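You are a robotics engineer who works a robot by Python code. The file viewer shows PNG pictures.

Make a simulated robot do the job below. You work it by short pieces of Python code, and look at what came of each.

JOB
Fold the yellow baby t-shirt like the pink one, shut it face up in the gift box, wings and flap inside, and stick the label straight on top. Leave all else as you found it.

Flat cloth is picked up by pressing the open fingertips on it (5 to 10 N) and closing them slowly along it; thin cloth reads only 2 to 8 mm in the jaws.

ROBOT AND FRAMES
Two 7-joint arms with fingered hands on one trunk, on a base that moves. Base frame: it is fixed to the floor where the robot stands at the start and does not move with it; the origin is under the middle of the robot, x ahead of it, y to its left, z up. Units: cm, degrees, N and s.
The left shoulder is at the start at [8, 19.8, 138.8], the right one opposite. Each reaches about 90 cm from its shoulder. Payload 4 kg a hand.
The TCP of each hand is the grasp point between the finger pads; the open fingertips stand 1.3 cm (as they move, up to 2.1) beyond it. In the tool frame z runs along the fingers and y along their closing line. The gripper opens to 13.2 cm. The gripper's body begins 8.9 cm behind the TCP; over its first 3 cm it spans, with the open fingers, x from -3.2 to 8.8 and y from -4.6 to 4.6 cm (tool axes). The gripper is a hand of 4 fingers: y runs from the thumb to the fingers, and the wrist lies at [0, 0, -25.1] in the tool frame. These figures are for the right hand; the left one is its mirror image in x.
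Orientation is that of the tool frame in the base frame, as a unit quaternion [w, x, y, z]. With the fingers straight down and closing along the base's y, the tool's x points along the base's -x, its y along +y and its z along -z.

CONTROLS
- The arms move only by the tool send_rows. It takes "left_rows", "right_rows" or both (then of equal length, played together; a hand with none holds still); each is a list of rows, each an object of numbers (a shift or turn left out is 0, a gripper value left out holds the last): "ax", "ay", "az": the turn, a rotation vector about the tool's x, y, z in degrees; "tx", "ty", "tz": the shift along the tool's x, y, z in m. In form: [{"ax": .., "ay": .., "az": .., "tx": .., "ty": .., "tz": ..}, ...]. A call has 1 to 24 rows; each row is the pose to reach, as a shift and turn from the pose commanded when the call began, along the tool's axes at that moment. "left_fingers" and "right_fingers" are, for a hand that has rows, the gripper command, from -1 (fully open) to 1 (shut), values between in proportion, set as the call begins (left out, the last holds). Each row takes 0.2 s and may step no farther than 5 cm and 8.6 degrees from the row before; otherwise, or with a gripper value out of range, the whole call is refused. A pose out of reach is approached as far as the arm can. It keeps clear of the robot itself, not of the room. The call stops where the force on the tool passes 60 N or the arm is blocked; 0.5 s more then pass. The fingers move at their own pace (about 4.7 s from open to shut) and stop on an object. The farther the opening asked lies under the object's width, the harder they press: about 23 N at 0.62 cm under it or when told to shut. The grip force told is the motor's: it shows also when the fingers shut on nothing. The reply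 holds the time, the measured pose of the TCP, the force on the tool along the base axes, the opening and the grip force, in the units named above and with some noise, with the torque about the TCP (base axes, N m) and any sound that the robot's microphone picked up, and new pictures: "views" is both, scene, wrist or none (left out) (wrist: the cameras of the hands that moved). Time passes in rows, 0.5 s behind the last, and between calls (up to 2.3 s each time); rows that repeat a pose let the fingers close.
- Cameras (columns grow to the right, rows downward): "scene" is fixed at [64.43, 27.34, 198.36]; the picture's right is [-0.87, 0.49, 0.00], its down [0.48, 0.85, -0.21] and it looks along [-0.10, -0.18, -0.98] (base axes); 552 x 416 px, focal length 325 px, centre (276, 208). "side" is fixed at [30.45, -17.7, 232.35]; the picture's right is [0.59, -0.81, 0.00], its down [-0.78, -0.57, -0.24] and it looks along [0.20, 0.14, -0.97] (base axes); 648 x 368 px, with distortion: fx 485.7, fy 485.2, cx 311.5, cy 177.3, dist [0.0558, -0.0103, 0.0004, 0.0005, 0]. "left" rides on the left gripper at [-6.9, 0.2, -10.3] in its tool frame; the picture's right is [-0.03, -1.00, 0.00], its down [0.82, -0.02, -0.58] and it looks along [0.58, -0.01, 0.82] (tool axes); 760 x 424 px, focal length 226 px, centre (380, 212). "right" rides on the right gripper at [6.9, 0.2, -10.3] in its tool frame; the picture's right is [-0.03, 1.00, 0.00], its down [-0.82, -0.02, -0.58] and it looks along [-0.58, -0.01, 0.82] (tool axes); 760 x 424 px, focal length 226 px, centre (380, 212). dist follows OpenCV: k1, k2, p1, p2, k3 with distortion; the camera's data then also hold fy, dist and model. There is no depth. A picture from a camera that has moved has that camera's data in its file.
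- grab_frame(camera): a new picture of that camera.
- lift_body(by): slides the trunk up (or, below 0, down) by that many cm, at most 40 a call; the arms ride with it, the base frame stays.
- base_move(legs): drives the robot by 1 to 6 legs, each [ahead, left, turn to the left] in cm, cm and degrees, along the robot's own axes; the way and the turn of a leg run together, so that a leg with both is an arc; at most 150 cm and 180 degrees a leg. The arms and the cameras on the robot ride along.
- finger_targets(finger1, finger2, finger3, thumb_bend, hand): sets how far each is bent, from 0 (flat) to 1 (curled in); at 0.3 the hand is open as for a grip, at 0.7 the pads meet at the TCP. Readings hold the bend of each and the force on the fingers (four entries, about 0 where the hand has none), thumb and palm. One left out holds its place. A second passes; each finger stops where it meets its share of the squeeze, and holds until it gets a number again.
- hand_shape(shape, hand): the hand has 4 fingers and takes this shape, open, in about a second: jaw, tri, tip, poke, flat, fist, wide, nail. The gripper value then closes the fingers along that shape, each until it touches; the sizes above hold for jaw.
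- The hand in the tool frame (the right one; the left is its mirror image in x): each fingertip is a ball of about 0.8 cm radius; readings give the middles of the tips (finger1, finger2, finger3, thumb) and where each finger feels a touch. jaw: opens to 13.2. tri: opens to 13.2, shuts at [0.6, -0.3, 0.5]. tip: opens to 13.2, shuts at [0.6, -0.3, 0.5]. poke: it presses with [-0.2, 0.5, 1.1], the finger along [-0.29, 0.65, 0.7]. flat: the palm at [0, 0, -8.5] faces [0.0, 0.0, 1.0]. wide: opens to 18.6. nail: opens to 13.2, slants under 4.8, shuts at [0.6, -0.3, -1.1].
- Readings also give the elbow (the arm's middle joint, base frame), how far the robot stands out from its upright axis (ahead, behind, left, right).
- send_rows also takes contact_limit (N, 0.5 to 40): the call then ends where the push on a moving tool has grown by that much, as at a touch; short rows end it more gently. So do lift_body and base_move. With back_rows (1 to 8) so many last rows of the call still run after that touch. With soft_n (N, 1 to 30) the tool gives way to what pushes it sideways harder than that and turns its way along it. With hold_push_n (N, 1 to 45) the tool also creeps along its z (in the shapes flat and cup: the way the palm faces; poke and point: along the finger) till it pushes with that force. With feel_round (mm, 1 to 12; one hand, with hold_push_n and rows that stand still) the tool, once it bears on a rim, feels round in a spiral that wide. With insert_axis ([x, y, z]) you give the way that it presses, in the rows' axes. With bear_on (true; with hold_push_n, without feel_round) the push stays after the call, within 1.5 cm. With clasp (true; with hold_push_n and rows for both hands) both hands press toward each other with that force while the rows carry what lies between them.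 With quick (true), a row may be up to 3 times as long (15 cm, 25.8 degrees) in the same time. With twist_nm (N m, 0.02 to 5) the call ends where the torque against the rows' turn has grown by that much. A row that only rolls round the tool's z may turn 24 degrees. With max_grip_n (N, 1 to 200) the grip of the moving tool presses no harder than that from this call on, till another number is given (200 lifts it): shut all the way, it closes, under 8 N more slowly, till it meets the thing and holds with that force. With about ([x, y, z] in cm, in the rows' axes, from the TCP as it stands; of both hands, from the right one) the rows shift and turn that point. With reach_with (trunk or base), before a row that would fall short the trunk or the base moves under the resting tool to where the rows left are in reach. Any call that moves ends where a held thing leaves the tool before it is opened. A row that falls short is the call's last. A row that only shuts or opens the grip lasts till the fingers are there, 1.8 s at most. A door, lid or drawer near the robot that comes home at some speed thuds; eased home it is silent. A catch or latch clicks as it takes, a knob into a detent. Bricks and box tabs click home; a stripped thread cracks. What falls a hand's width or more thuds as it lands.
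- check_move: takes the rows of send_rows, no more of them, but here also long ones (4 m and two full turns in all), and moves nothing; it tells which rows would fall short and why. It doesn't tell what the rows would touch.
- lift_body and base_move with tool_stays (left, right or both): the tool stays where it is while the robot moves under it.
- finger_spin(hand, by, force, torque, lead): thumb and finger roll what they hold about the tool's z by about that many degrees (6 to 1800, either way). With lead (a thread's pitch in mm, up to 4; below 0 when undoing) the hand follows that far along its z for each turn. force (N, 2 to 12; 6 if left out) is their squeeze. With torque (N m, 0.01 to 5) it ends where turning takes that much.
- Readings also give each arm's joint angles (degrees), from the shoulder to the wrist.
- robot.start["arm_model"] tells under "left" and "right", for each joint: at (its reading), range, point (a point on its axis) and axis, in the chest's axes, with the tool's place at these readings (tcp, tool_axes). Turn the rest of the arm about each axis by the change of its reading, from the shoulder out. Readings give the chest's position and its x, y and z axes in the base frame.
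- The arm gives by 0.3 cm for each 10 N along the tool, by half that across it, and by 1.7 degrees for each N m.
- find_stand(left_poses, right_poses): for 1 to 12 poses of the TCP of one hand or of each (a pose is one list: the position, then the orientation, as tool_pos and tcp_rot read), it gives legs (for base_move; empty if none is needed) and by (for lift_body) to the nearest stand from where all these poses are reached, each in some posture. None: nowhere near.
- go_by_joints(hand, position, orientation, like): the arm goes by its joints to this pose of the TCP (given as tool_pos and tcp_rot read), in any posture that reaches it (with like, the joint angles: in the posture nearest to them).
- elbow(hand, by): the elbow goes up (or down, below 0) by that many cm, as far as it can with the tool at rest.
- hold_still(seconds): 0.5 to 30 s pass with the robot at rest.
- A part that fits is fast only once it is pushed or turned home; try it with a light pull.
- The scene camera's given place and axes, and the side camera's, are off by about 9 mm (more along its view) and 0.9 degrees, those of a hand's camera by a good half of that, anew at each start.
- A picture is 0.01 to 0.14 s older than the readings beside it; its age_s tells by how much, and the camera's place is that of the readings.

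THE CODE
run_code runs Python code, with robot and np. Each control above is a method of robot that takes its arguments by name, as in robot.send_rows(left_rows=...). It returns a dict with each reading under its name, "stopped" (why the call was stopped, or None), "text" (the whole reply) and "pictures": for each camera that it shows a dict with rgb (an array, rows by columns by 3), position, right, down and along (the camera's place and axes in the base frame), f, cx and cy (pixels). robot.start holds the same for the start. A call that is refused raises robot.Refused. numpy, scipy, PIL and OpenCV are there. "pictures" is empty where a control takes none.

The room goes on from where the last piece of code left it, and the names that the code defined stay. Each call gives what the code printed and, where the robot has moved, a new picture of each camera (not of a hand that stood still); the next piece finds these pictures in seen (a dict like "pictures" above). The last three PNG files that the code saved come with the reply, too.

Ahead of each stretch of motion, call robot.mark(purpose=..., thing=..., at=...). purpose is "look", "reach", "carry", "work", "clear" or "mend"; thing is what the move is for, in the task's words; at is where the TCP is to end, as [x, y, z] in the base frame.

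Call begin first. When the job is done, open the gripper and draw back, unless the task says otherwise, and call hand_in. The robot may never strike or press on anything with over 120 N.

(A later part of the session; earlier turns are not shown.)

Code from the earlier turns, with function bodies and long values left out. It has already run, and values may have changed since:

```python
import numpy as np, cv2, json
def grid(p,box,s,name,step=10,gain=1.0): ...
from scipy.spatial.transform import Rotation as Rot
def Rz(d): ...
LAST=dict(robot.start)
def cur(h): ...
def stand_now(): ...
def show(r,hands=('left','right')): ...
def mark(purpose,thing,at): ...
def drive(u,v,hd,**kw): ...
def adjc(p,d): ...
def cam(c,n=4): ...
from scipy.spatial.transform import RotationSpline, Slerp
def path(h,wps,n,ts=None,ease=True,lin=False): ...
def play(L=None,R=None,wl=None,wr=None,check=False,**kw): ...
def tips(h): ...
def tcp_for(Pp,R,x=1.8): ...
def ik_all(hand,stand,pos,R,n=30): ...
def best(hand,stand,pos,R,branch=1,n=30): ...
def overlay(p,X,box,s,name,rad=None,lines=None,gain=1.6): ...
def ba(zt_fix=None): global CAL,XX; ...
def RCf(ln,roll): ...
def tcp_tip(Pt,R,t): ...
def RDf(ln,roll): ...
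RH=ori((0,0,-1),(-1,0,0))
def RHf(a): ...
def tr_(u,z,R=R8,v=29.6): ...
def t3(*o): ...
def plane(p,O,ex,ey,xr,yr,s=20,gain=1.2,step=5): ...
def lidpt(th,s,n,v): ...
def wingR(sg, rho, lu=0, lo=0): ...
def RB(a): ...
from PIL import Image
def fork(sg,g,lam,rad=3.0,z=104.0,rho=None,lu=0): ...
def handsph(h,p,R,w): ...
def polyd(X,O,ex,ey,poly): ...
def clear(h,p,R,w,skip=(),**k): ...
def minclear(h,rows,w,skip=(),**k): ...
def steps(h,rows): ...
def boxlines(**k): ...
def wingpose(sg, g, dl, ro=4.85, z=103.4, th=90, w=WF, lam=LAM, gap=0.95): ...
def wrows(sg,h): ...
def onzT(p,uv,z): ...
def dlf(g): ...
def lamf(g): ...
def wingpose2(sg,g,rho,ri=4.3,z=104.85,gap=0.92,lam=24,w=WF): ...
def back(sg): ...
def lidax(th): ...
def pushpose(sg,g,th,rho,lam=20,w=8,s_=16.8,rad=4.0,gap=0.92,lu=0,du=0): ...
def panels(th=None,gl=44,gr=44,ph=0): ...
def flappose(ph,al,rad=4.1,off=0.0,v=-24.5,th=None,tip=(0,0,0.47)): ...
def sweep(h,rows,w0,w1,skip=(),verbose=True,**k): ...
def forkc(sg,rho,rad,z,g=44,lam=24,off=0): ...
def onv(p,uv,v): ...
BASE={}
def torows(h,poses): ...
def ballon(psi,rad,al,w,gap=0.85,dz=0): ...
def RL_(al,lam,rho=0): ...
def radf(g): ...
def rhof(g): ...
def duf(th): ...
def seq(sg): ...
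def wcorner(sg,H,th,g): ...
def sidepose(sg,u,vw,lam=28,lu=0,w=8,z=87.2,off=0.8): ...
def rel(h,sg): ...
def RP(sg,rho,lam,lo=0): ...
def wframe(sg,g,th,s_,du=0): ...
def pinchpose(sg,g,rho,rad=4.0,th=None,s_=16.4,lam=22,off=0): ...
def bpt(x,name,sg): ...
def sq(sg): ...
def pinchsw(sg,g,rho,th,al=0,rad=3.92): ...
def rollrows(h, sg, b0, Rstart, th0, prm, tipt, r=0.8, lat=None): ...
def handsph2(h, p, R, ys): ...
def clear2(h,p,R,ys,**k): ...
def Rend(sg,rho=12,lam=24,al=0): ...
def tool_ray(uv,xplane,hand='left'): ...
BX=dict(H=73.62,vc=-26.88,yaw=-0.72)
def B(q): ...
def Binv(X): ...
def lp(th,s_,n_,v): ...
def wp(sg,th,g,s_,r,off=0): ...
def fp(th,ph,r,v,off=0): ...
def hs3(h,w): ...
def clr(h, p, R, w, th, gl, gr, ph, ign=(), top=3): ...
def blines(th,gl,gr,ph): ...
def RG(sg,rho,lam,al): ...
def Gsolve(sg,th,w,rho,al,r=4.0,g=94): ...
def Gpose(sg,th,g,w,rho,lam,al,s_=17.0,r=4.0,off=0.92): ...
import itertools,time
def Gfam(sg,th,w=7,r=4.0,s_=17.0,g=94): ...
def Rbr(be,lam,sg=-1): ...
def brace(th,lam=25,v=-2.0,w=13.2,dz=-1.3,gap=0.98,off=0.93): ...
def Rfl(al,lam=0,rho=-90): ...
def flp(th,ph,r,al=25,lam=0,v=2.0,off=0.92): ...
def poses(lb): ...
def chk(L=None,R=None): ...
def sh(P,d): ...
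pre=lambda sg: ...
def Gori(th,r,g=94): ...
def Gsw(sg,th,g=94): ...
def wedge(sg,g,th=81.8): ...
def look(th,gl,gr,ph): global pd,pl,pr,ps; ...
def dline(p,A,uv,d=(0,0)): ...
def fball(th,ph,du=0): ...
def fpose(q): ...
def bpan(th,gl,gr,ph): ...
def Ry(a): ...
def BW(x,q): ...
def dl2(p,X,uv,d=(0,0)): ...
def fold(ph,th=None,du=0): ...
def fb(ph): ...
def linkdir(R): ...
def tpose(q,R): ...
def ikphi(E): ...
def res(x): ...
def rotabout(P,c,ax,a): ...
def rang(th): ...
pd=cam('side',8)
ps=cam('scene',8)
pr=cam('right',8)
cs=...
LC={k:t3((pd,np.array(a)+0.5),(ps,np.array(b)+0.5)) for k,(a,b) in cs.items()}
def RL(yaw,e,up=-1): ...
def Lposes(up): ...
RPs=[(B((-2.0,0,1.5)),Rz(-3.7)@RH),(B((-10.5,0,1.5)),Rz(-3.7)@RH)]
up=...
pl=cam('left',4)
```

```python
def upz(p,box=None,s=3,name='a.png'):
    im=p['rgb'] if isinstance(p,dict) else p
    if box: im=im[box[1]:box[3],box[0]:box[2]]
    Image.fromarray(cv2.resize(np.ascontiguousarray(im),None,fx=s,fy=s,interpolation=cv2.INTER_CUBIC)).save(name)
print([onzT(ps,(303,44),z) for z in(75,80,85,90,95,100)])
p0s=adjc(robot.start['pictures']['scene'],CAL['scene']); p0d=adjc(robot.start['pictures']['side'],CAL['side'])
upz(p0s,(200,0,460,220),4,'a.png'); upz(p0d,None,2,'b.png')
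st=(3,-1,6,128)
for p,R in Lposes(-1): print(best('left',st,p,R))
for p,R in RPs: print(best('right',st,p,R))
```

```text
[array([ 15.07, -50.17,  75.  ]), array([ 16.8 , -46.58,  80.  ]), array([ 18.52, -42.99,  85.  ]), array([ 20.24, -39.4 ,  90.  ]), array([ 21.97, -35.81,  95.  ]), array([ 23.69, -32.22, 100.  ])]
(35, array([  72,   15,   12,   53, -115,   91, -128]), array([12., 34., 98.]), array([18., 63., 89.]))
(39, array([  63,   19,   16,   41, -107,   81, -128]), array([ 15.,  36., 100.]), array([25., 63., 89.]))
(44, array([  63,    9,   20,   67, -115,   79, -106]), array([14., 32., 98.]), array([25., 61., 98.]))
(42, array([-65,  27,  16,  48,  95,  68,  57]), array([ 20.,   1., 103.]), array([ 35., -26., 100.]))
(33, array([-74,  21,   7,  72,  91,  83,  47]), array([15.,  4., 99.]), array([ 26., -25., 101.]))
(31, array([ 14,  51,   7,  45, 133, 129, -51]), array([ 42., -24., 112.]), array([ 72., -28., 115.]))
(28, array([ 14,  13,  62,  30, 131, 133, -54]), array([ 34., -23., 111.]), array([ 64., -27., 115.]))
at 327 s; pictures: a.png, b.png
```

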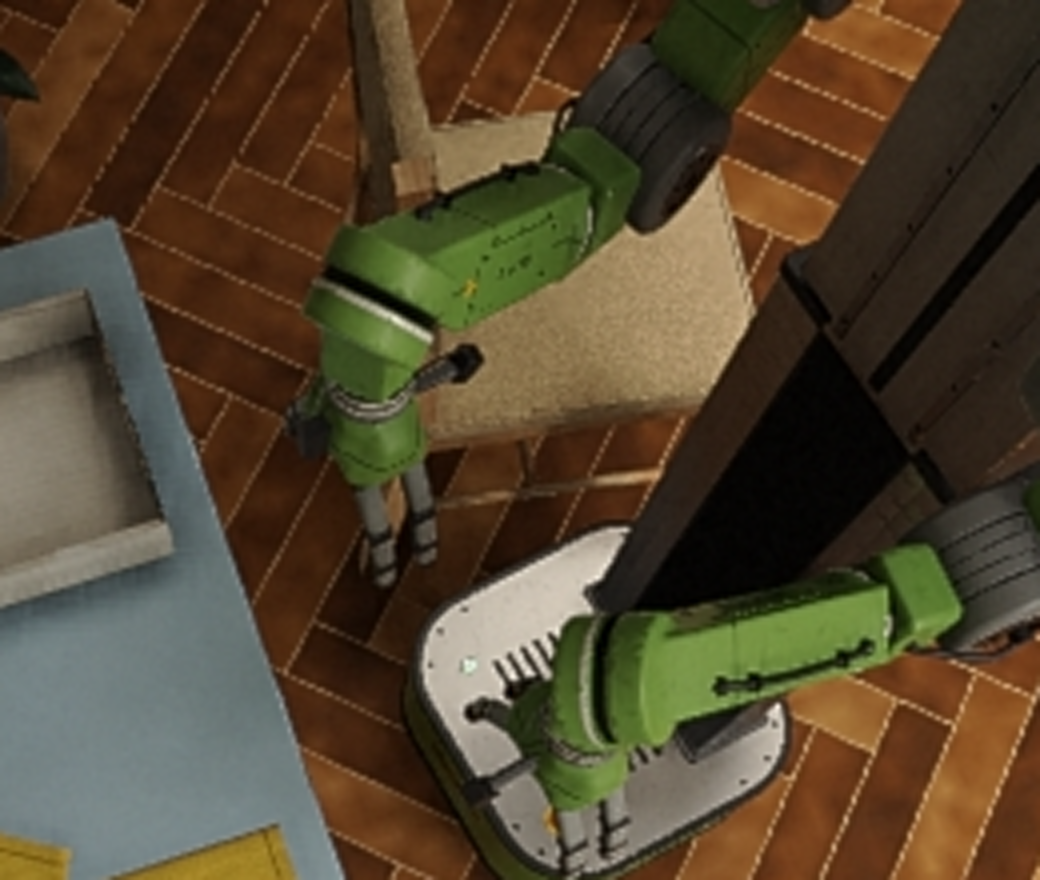

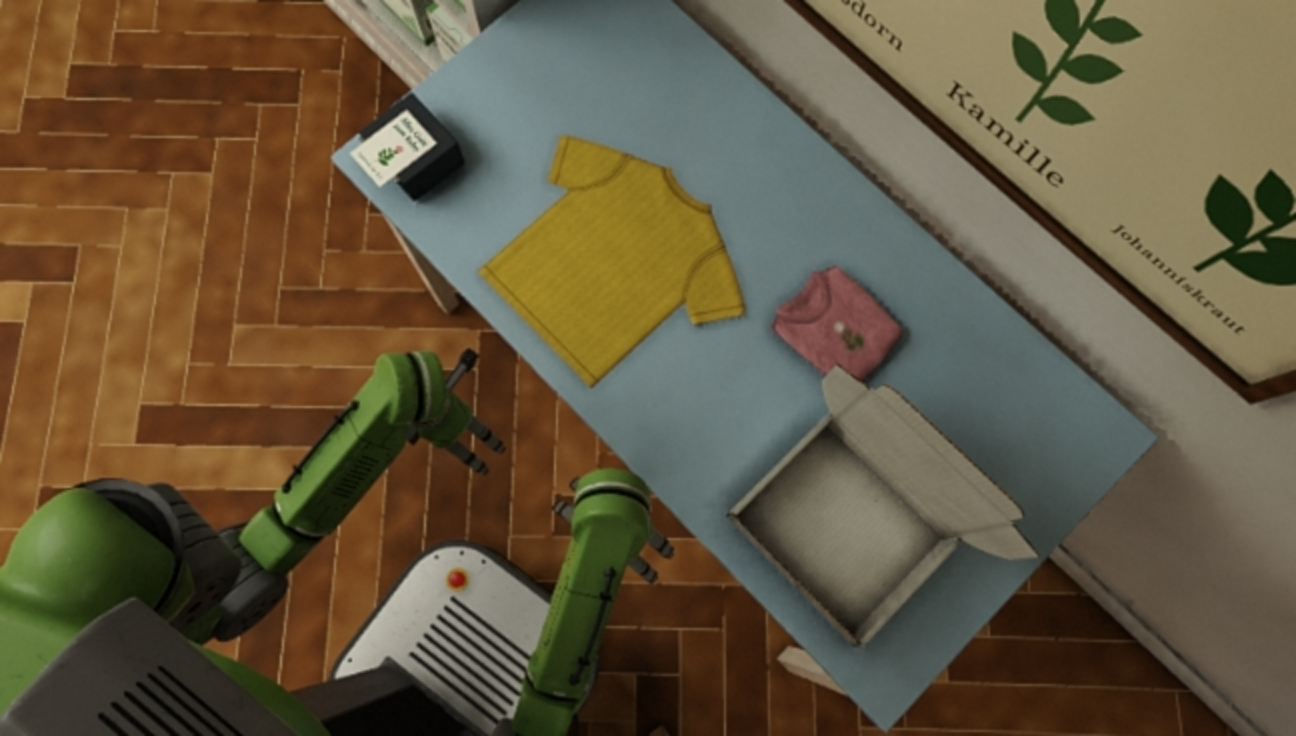

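```python
BASE.clear(); S0=stand_now(); print(np.round(S0,1))
def emu(P,st):
    A=Rz(S0[2]-st[2]); return (A@(P[0]-[st[0],st[1],st[3]])+[S0[0],S0[1],S0[3]],A@P[1])
def Rpress(lam=0,rho=0): return Rz(BX['yaw'])@RG(-1,rho,lam,0)
def seq(st,upd_,lam):
    Lp=Lposes(upd_); l0=(cur('left')[0]+[4,8,8],cur('left')[1]); r0=(cur('right')[0]+[0,-4,10],Rpress(15))
    mid=(np.array([52,22,102.]),Slerp([0,1],Rot.from_matrix([emu(l0,(2*S0[0]-st[0],2*S0[1]-st[1],2*S0[2]-st[2],S0[3]))[1],Lp[0][1]]))(0.55).as_matrix())
    L=[l0]+[emu(P,st) for P in [mid,Lp[0],Lp[1],Lp[2],(np.array([65,22,101.]),RL(0,10,upd_)),sh(Lp[3],(0,0,4)),Lp[3],Lp[3],sh(Lp[3],(-5,0,0.5)),sh(Lp[3],(-6,14,5))]]
    rp=(B((-3.5,0,1.6)),Rpress(lam))
    R=[r0]*6+[emu(P,st) for P in[sh(rp,(0,0,7)),sh(rp,(0,0,3)),rp,rp,(B((-10.5,0,1.5)),Rpress(0))]]
    return L,R
for st in((8,0,0,137),(8,0,-8,137),(12,0,0,137),(12,-3,-5,137),(5,3,0,135),(15,0,0,137)):
    st=st[:3]+(st[3]+S0[3]-137,)
    for u_ in(-1,1):
        print(st[:3],u_,[l[:150] for l in chk(*seq(st,u_,0)).split('\n') if 'fingertips' not in l])
```

```text
[ 23.5  -5.6 -10.3 137.7]
(8, 0, 0) -1 ['left hand would fall short: row 2, 3, 4, 5, 6, 7 (row 2: joint 4, 5 at its end (1 is at the shoulder); short by 20.7 cm and 30.0 degrees; the last pos']
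(8, 0, 0) 1 ["left hand would fall short: row 3, 4, 5, 6 (row 3: the arm would meet the robot's body; short by 40.7 cm and 56.0 degrees; the last pose is in reach w"]
(8, 0, -8) -1 ['left hand would fall short: row 2, 3, 4, 5, 6, 7 (row 2: joint 4, 5 at its end (1 is at the shoulder); short by 24.2 cm and 34.0 degrees; another post']
(8, 0, -8) 1 ["left hand would fall short: row 2, 3, 4, 5, 6 (row 2: the arm would meet the robot's body; short by 0.8 cm and 2.0 degrees; another posture of the arm"]
(12, 0, 0) -1 ['left hand would fall short: row 2, 3, 4, 5, 6, 7 (row 2: joint 4, 5 at its end (1 is at the shoulder); short by 19.6 cm and 30.0 degrees; the last pos']
(12, 0, 0) 1 ["left hand would fall short: row 3, 4, 5, 6 (row 3: the arm would meet the robot's body; short by 41.2 cm and 57.0 degrees; the last pose is in reach w"]
(12, -3, -5) -1 ['left hand would fall short: row 2, 3, 4, 5, 6, 7 (row 2: joint 4, 5 at its end (1 is at the shoulder); short by 24.5 cm and 33.0 degrees; another post']
(12, -3, -5) 1 ["left hand would fall short: row 2, 3, 4, 5, 6, 7 (row 2: the arm would meet the robot's body; short by 2.9 cm and 6.0 degrees; another posture of the "]
(5, 3, 0) -1 ['left hand would fall short: row 2, 3, 4, 5, 6, 7 (row 2: joint 4, 5 at its end (1 is at the shoulder); short by 18.8 cm and 28.0 degrees; the last pos']
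(5, 3, 0) 1 ["left hand would fall short: row 3, 4, 5, 6 (row 3: the arm would meet the robot's body; short by 37.0 cm and 51.0 degrees; the last pose is in reach w"]
(15, 0, 0) -1 ['left hand would fall short: row 2, 3, 4, 5, 6, 7 (row 2: joint 4, 5 at its end (1 is at the shoulder); short by 18.9 cm and 30.0 degrees; another post']
(15, 0, 0) 1 ["left hand would fall short: row 3, 4, 5, 6 (row 3: the arm would meet the robot's body; short by 41.6 cm and 58.0 degrees; another posture of the arm "]
at 327 s; pictures: scene, side
```

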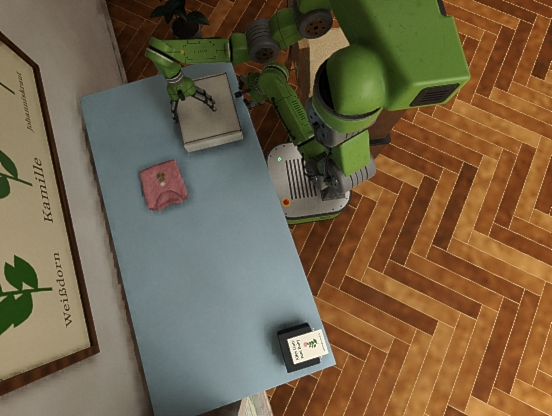

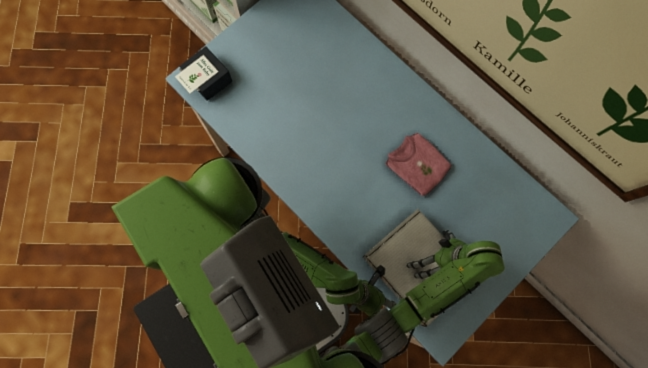

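```python
def seq(st,u_,em=-22,zm=103,um=62):
    Lp=Lposes(u_); Lp[3]=(B((-14.8,0,3.9)),RL(-3.7,22,u_))
    l0=(np.array([60.,-17,103]),RL(-5,25,u_)); lm=(np.array([52.,-22,97]),Slerp([0,1],Rot.from_matrix([cur('left')[1],l0[1]]))(0.5).as_matrix())
    mid=(np.array([um,19.,zm]),RL(0,em,u_)); a=(np.array([58.,-2,103]),RL(0,em*0.3,u_)); b=(np.array([54.,44,100]),RL(0,em*0.7,u_))
    L=[lm,l0]+[emu(P,st) for P in [a,mid,b,Lp[0],Lp[1],(np.array([51,64,95.]),RL(2,10,u_)),b,mid,a,sh(Lp[3],(0,0,4)),Lp[3],Lp[3],sh(Lp[3],(-5,0,0.5)),sh(Lp[3],(-6,14,5))]]
    rp=(B((-1.3,0,1.6)),Rpress(0)); r0=sh(rp,(1,0,9))
    R=[r0]*2+[emu(P,st) for P in[r0]*10+[sh(rp,(0,0,3)),rp,rp,(B((-10.5,0,1.5)),Rpress(0))]]
    return L,R
for st in((8,0,0,137),(12,0,0,137),(8,0,0,132),(4,0,0,134)):
    st=st[:3]+(st[3]+S0[3]-137,)
    for u_ in(-1,1):
        try: print(st[:3],u_,[l[:190] for l in chk(*seq(st,u_)).split('\n') if 'fingertips' not in l])
        except Exception as e_: print(e_)
```

```text
(8, 0, 0) -1 ["left hand would fall short: row 5, 6, 7, 8, 9, 10 (row 5: the arm would meet the robot's body; short by 23.0 cm and 6.0 degrees; the last pose is in reach with the trunk moved by 5.0 cm; wit"]
(8, 0, 0) 1 ['left hand would fall short: row 1, 7 (row 1: the arm would meet the other arm; short by 3.9 cm and 30.0 degrees; the last pose is in reach with the trunk moved by 5.0 cm; with reach_with the', 'right hand would fall short: row 1 (row 1: the arm would meet the other arm; short by 5.1 cm and 7.0 degrees; another posture of the arm reaches the last pose; with reach_with the robot look']
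(12, 0, 0) -1 ["left hand would fall short: row 5, 6, 7, 8, 9, 10, 16 (row 5: the arm would meet the robot's body; short by 23.7 cm and 6.0 degrees; the last pose is in reach with the trunk moved by 5.0 cm;"]
(12, 0, 0) 1 ['left hand would fall short: row 1 (row 1: the arm would meet the other arm; short by 3.9 cm and 30.0 degrees; the last pose is in reach with the trunk moved by 5.0 cm; with reach_with the ro', 'right hand would fall short: row 1 (row 1: the arm would meet the other arm; short by 5.1 cm and 7.0 degrees; another posture of the arm reaches the last pose; with reach_with the robot look']
(8, 0, 0) -1 ['left hand would fall short: row 5, 6, 7, 8, 9, 10, 16 (row 5: joint 7 at its end (1 is at the shoulder); short by 25.2 cm and 7.0 degrees; the last pose is in reach with the trunk moved by -']
(8, 0, 0) 1 ['left hand would fall short: row 1 (row 1: the arm would meet the other arm; short by 3.9 cm and 30.0 degrees; the last pose is in reach with the trunk moved by -15.0 cm; with reach_with the ', 'right hand would fall short: row 1 (row 1: the arm would meet the other arm; short by 5.1 cm and 7.0 degrees; another posture of the arm reaches the last pose; with reach_with the robot look']
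(4, 0, 0) -1 ["left hand would fall short: row 5, 6, 7, 8, 9, 10 (row 5: the arm would meet the robot's body; short by 22.4 cm and 6.0 degrees; the last pose is in reach with the trunk moved by 5.0 cm; wit"]
(4, 0, 0) 1 ['left hand would fall short: row 1 (row 1: the arm would meet the other arm; short by 3.9 cm and 30.0 degrees; the last pose is in reach with the trunk moved by 5.0 cm; with reach_with the ro', 'right hand would fall short: row 1 (row 1: the arm would meet the other arm; short by 5.1 cm and 7.0 degrees; another posture of the arm reaches the last pose; with reach_with the robot look']
at 327 s; pictures: scene, side
```

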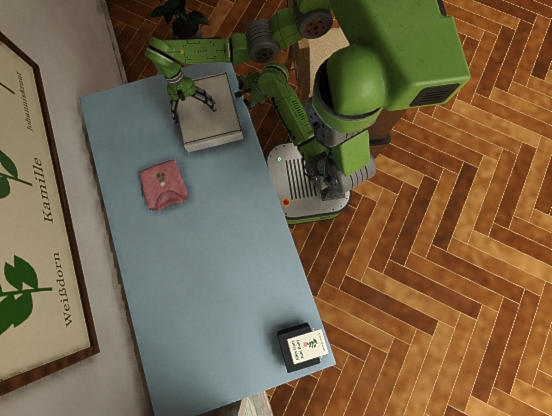

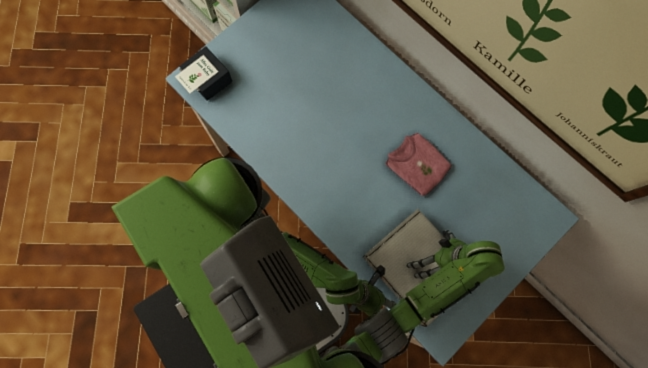

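```python
BASE.clear()
pL,RLc=cur('left'); pR,RRc=cur('right')
r0=(B((1.0,-3,11.0)),Rpress(8))
RR=path('right',[(pR+[0.5,-0.2,3.5],RRc),r0],9,ts=[0.35,1])
for l0,via in(((np.array([60.,-13,103]),RL(-3,20,1)),(50.5,-18,97.5)),((np.array([61.,-12,102]),RL(0,15,1)),(51,-17,96.5)),((np.array([60.,-17,103]),RL(-5,25,1)),(50,-19,97))):
    Rm=Slerp([0,1],Rot.from_matrix([RLc,l0[1]]))
    LL=path('left',[(np.array(via,float),Rm(0.45).as_matrix()),l0],21,ts=[0.45,1])
    c=chk(LL,RR); print(steps('left',LL),min(clr('left',p,R,3,0,89,89,90,top=1)[0] for p,R in LL),[l[:200] for l in c.split('\n') if 'fingertips' not in l])
    if 'short' not in c: break
print([clr('right',p,R,13.2,-0.8,89,89,90,top=1)[0][0] for p,R in RR])
```

```text
(np.float64(1.26), np.float64(7.46)) (4.25, 'fw', 'oFtip') ['every row is in reach']
[-0.15, 0.31, 1.47, 3.06, 5.01, 6.81, 7.89, 8.79, 9.44]
at 327 s; pictures: scene, side
```

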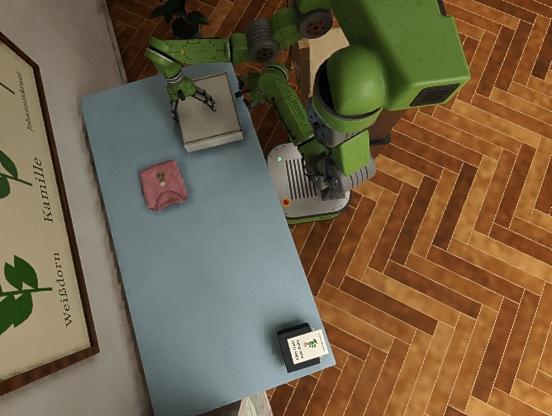

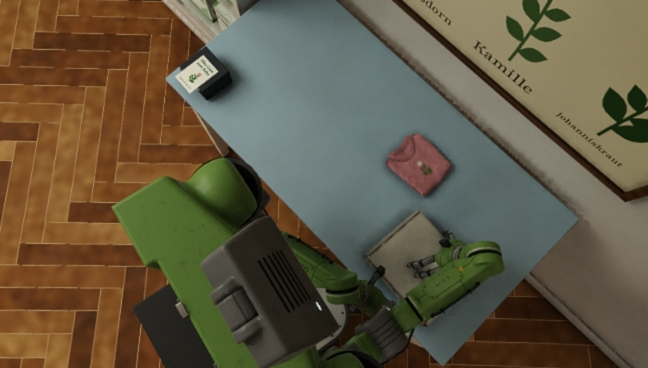

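```python
mark('clear','gift box',r0[0])
r=play(LL,RR)
pl=cam('left',3); pr=cam('right',4); pd=cam('side',4); ps=cam('scene',4)
overlay(pr,None,(100,0,660,424),2,'a.png',None,blines(0,89,89,90)); grid(ps,(160,45,260,160),8,'c.png',10,1.5)
```

```text
t 332.1 stopped None
left pos [ 59.99 -13.11 103.03] z [ 0.94 -0.05 -0.34] y [ 0.34 -0.02  0.94] F [-0.75 -2.06  0.6 ] w 3.1 gf 0.1 ff [0.0, 0.1, 0.0, 0.1, 0.0, 0.1] q [ -76  -54   67   84   78  104 -131]
right pos [ 74.77 -31.17  99.45] z [ 0.02  0.14 -0.99] y [-1.    0.06 -0.01] F [ 1.73 -0.6   0.1 ] w 13.15 gf 0.0 ff [0.0, 0.0, 0.0, 0.0, 0.0, 0.0] q [  0   1  67  42 134 142 -59]
at 332 s; pictures: scene, right, left, side, a.png, c.png
```

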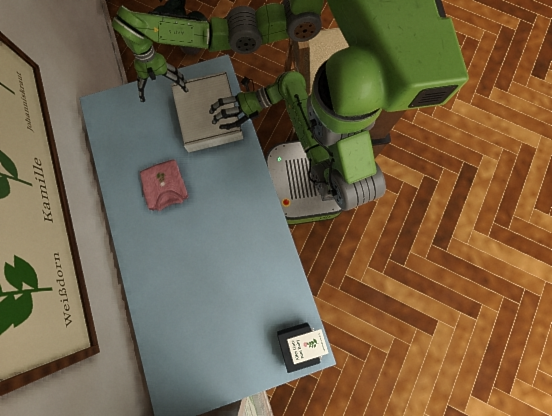

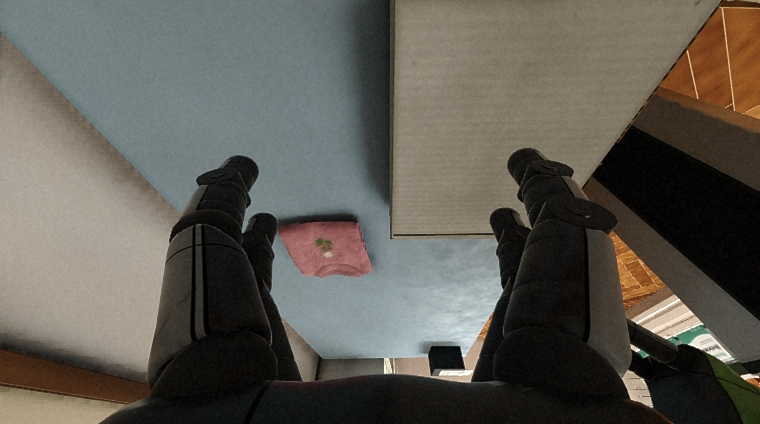

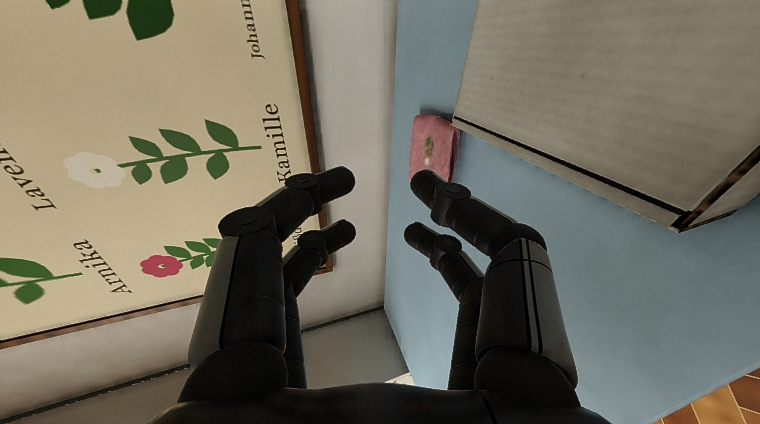

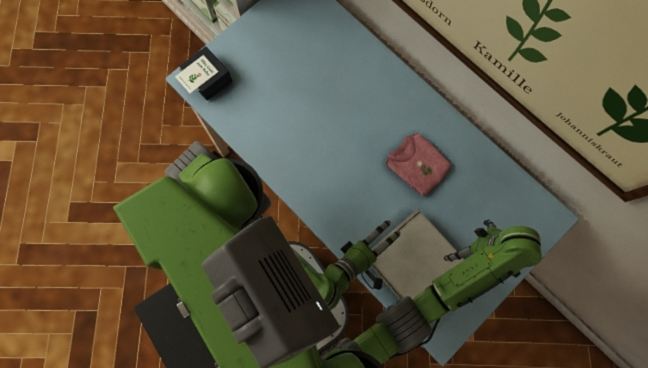

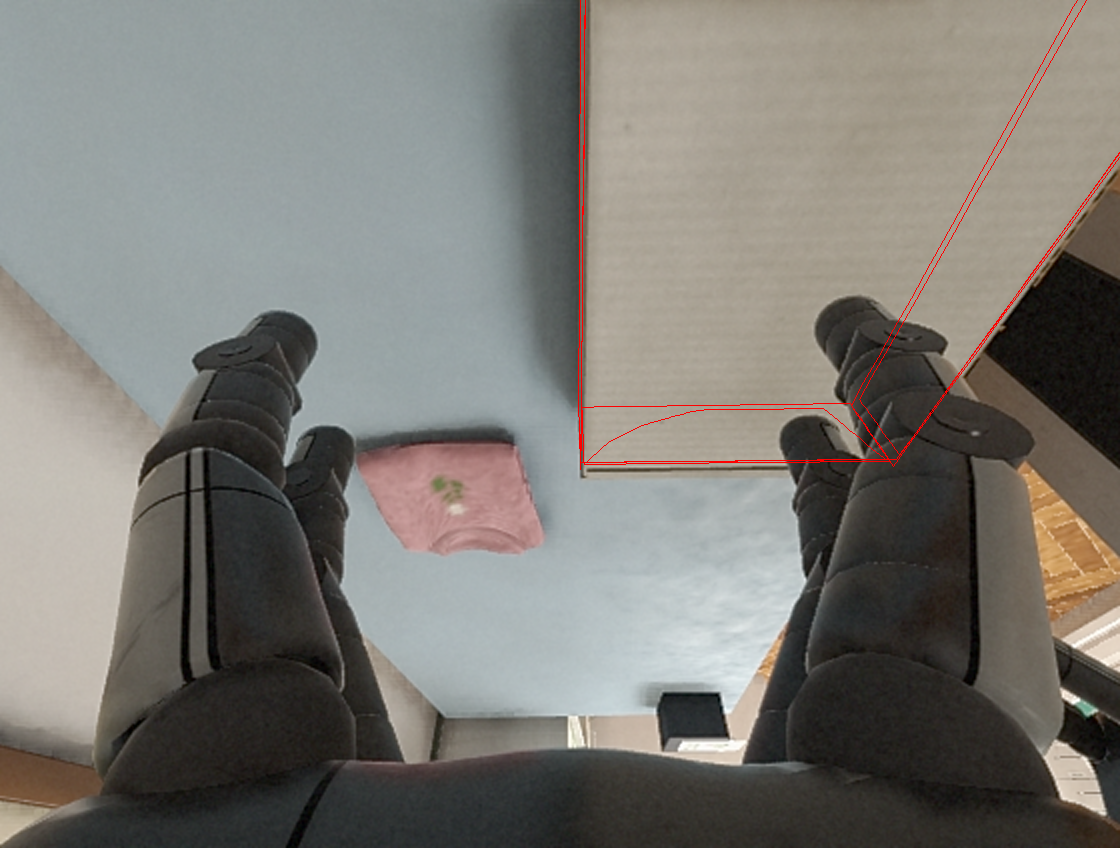

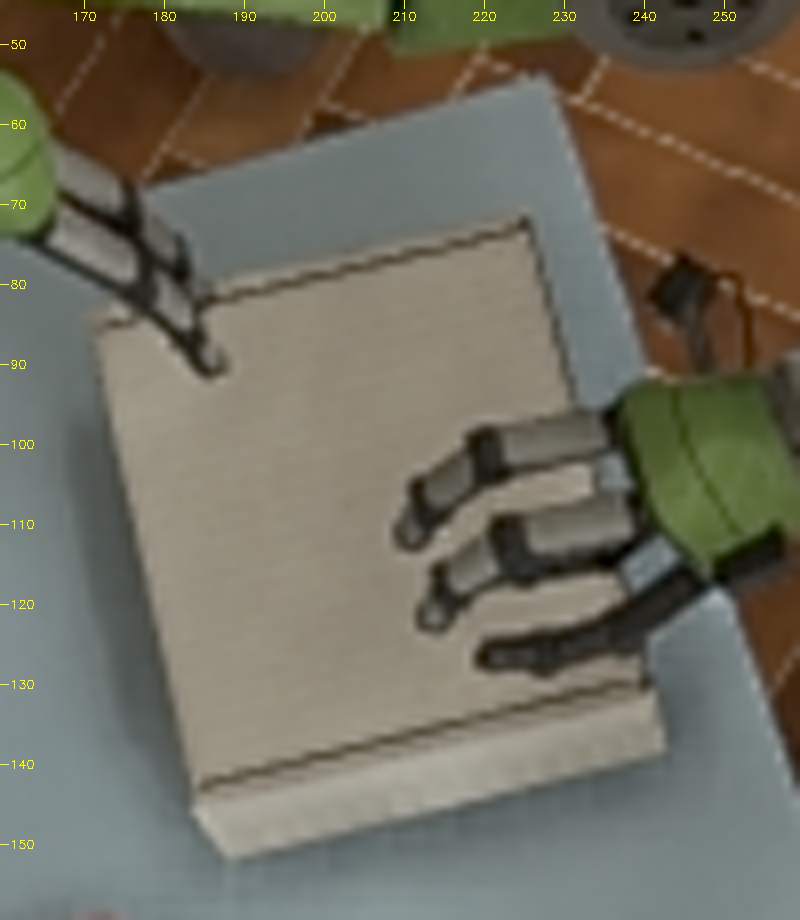

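```python
mark('reach','label',(43,64,89.5))
r=drive(12,0,0,tool_stays='right'); show(r)
```

```text
[ 12.   -0.   -0.1 137.4]
t 335.6 stopped None
left pos [ 49.11  -0.9  103.  ] z [ 0.93  0.12 -0.34] y [0.34 0.04 0.94] F [-0.77 -2.48 -0.2 ] w 3.1 gf 0.0 ff [0.0, 0.0, 0.0, 0.0, 0.1, 0.0] q [ -76  -54   67   84   78  104 -130]
right pos [ 74.66 -31.27  99.31] z [ 0.02  0.14 -0.99] y [-1.    0.06 -0.01] F [0.76 1.97 0.5 ] w 13.15 gf 0.1 ff [0.1, 0.0, 0.0, 0.0, 0.0, 0.1] q [ 15  31  42  29 142 129 -57]
at 336 s; pictures: scene, left, side
```

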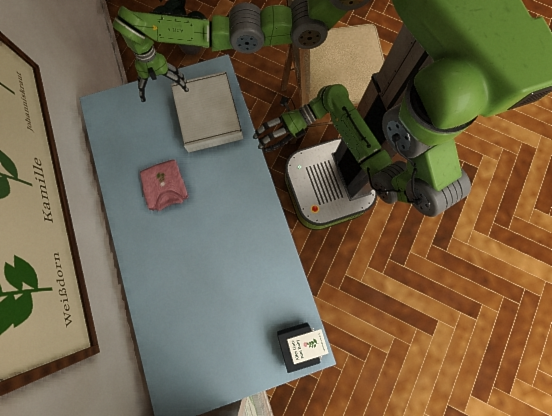

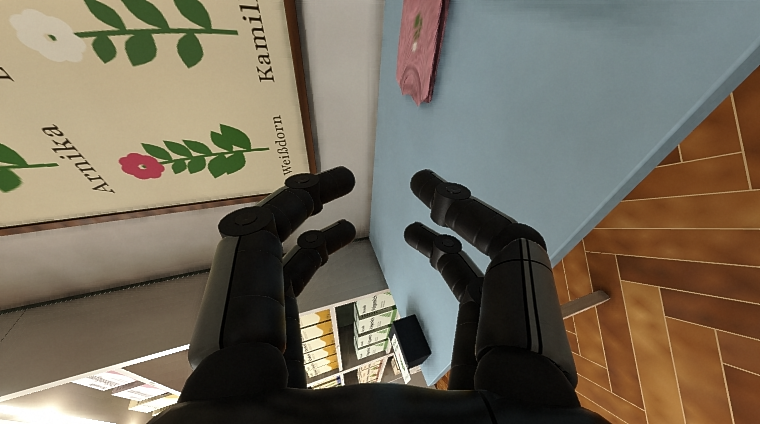

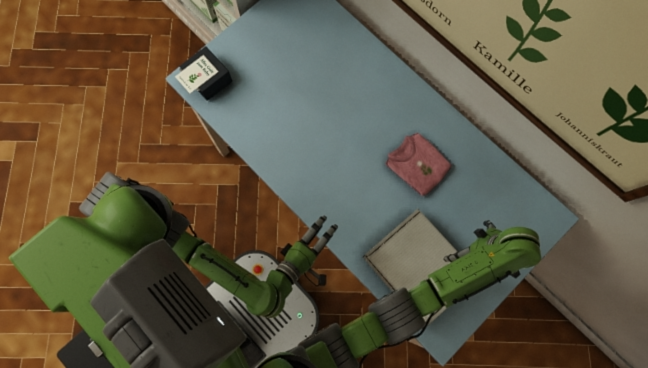

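```python
BASE.clear(); YL=2.2
pre_=(np.array([45.3,64.0,90.3]),RL(YL,0,1))
wps=[(np.array([57.,9,102.5]),RL(4,-4,1)),(np.array([61.,23,101]),RL(2,-21,1)),(np.array([53.,43,98]),RL(2,-14,1)),(np.array([44.8,58.5,92.5]),RL(YL,-3,1)),pre_]
LL=path('left',wps,24,ts=[0.22,0.42,0.66,0.87,1]); print(steps('left',LL))
S,_=hs3('left',3.1); dm=[]
for p,R in LL:
    X=p+S[:,:3]@R.T; d=np.maximum(np.maximum([49.4,57.5,82]-X,X-[64,69.7,89.7]),0); dm.append(round(float(min((np.linalg.norm(d,axis=1)-S[:,3]).min(),(X[:,2]-S[:,3]-82.05+np.maximum(0,47-X[:,0])).min())),1))
print(dm); c=chk(LL+[]); print(c.split('\n')[0])
if 'short' not in c and min(dm)>1.5 and steps('left',LL)[0]<5:
    mark('reach','label',pre_[0]); r=play(LL,None); BASE['left']=LL[-1]
    pl=cam('left',5); Lq=np.array([LC[k][0] for k in('TL','TR','BR','BL')]); Lq[:,2]=89.45
    overlay(pl,tips('left'),(250,60,510,330),4,'a.png',0.8,[list(Lq)+[Lq[0]]],1.2)
```

```text
(np.float64(5.03), np.float64(5.03))
[16.9, 16.6, 15.9, 15.5, 15.0, 14.5, 13.9, 12.7, 11.4, 9.3, 8.4, 9.0, 9.1, 9.6, 9.2, 8.2, 5.0, 2.8, 2.9, 3.3, 3.4, 3.3, 3.0, 2.8]
every row is in reach
at 336 s; pictures: scene, side
```

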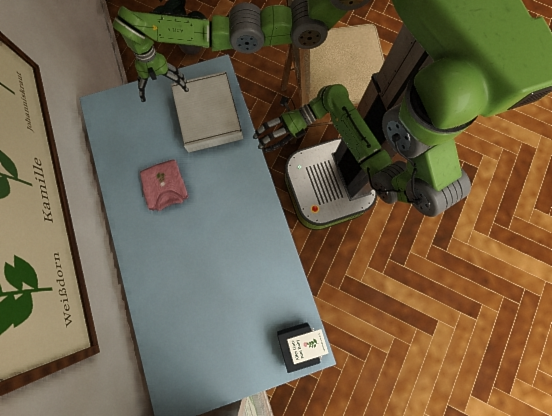

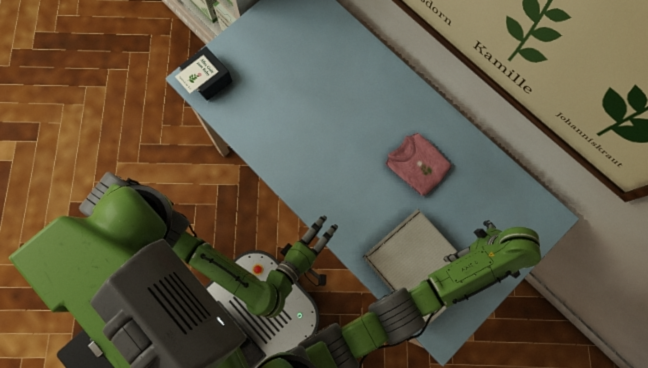

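```python
wps[3]=(np.array([44.6,58.0,92.7]),RL(YL,-3,1))
LL=path('left',wps,24,ts=[0.19,0.39,0.65,0.89,1]); print(steps('left',LL)); dm=[]
for p,R in LL:
    X=p+S[:,:3]@R.T; d=np.maximum(np.maximum([49.4,57.5,82]-X,X-[64,69.7,89.7]),0); dm.append(round(float(min((np.linalg.norm(d,axis=1)-S[:,3]).min(),(X[:,2]-S[:,3]-82.05+np.maximum(0,47-X[:,0])).min())),1))
print(min(dm)); c=chk(LL); print(c.split('\n')[0])
if 'short' not in c and min(dm)>1.5 and steps('left',LL)[0]<4.95:
    mark('reach','label',pre_[0]); r=play(LL,None); BASE['left']=LL[-1]
    pl=cam('left',5); Lq=np.array([LC[k][0] for k in('TL','TR','BR','BL')]); Lq[:,2]=89.45
    overlay(pl,tips('left'),(250,60,510,330),4,'a.png',0.8,[list(Lq)+[Lq[0]]],1.2)
```

```text
(np.float64(4.52), np.float64(5.18))
2.8
every row is in reach
t 341.5 stopped None
left pos [45.28 63.97 90.06] z [1.   0.04 0.  ] y [-0.  0.  1.] F [-0.3  -4.53  2.3 ] w 3.1 gf 0.0 ff [0.0, 0.1, 0.0, 0.0, 0.1, 0.0] q [  90   28    2   25 -122  107   22]
at 342 s; pictures: scene, left, side, a.png
```

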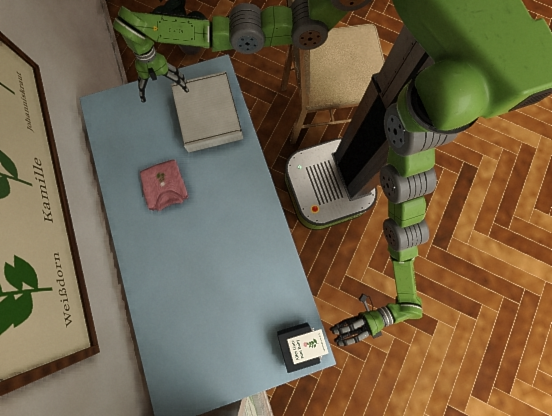

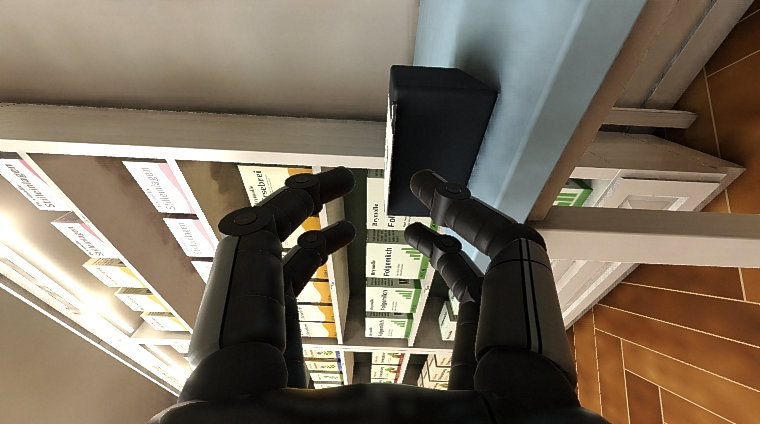

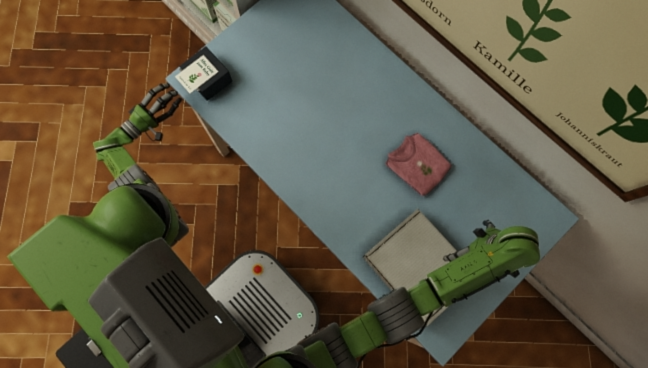

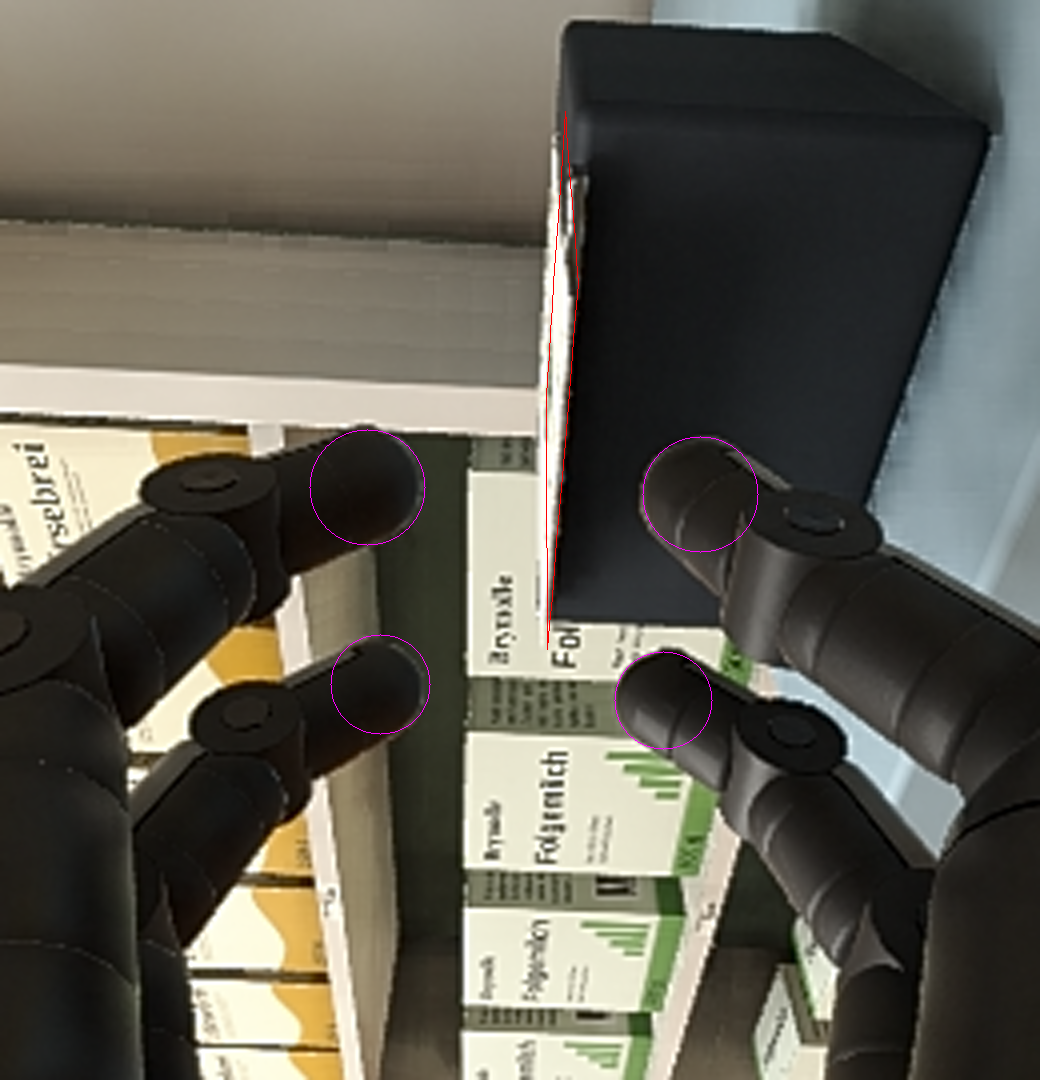

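```python
grid(pl,(370,55,420,235),6,'a.png',10,1.2)
print('dispenser bottom right',onzT(pl,(497,90),82.05),'rear',onzT(pl,(457,68),82.05))
print('near right corner',onv(pl,(394,133.5),60.4),'near left',onv(pl,(386,222),68.1),'far right',onv(pl,(389,92),59.7))
pd=cam('side',6); ps=cam('scene',6)
Image.fromarray(np.hstack([overlay(pd,tips('left'),(140,45,230,125),7,None,0.8,[list(Lq)+[Lq[0]]],1.2),overlay(ps,tips('left'),(275,305,365,385),7,None,0.8,[list(Lq)+[Lq[0]]],1.2)])).save('b.png')
```

```text
dispenser bottom right [53.42 58.41 82.05] rear [65.07 57.99 82.05]
near right corner [48.79 60.4  89.48] near left [49.67 68.1  89.49] far right [58.42 59.7  89.68]
at 342 s; pictures: a.png, b.png
```

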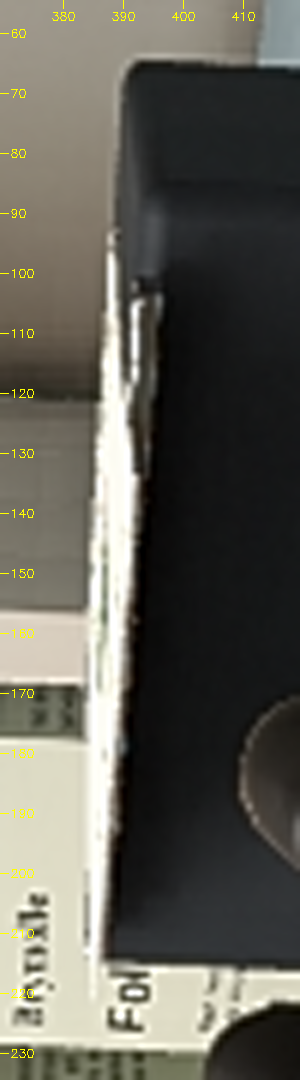

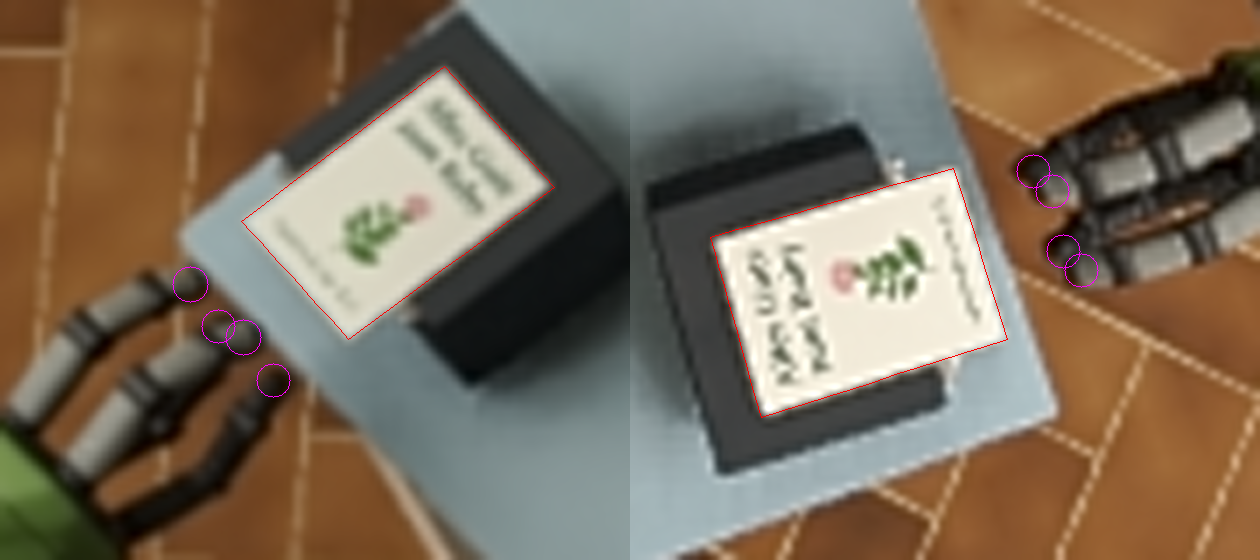

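```python
BASE.clear(); YL=-2.3
gp=(np.array([50.43,64.2,89.48]),RL(YL,0,1))
LL=path('left',[(np.array([47.6,64.2,89.58]),RL(-1.2,0,1)),gp],7,ts=[0.5,1])
mark('reach','label',gp[0]); r=play(LL,None,contact_limit=8); BASE['left']=LL[-1]
if r['stopped'] is None:
    pl0=cam('left',3)
    if abs(cur('left')[0][2]-89.48)<0.25:
        r=play([gp]*6,None,wl=0,max_grip_n=12); print(LAST['left_fingertips'])
    pl=cam('left',3)
    Image.fromarray(np.hstack([overlay(q,None,(290,40,480,330),3,None,None,None,1.2) for q in(pl0,pl)])).save('a.png')
    pd=cam('side',4); ps=cam('scene',4)
    Image.fromarray(np.hstack([overlay(pd,tips('left'),(140,45,230,125),7,None,0.8,[list(Lq)+[Lq[0]]],1.2),overlay(ps,tips('left'),(275,305,365,385),7,None,0.8,[list(Lq)+[Lq[0]]],1.2)])).save('b.png')
```

```text
t 342.8 stopped None
left pos [46.42 64.05 89.89] z [ 1.    0.01 -0.01] y [0.01 0.   1.  ] F [-0.01 -4.47  0.7 ] w 3.1 gf 0.0 ff [0.0, 0.0, 0.0, 0.0, 0.1, 0.1] q [  88   37   -4   19 -123  107   18]
!! left hand out of reach, approached as far as the arm can: row 3 (row 3: the arm is stretched; short by 0.7 cm and 1.0 degrees)
at 343 s; pictures: scene, left, side, a.png, b.png
```

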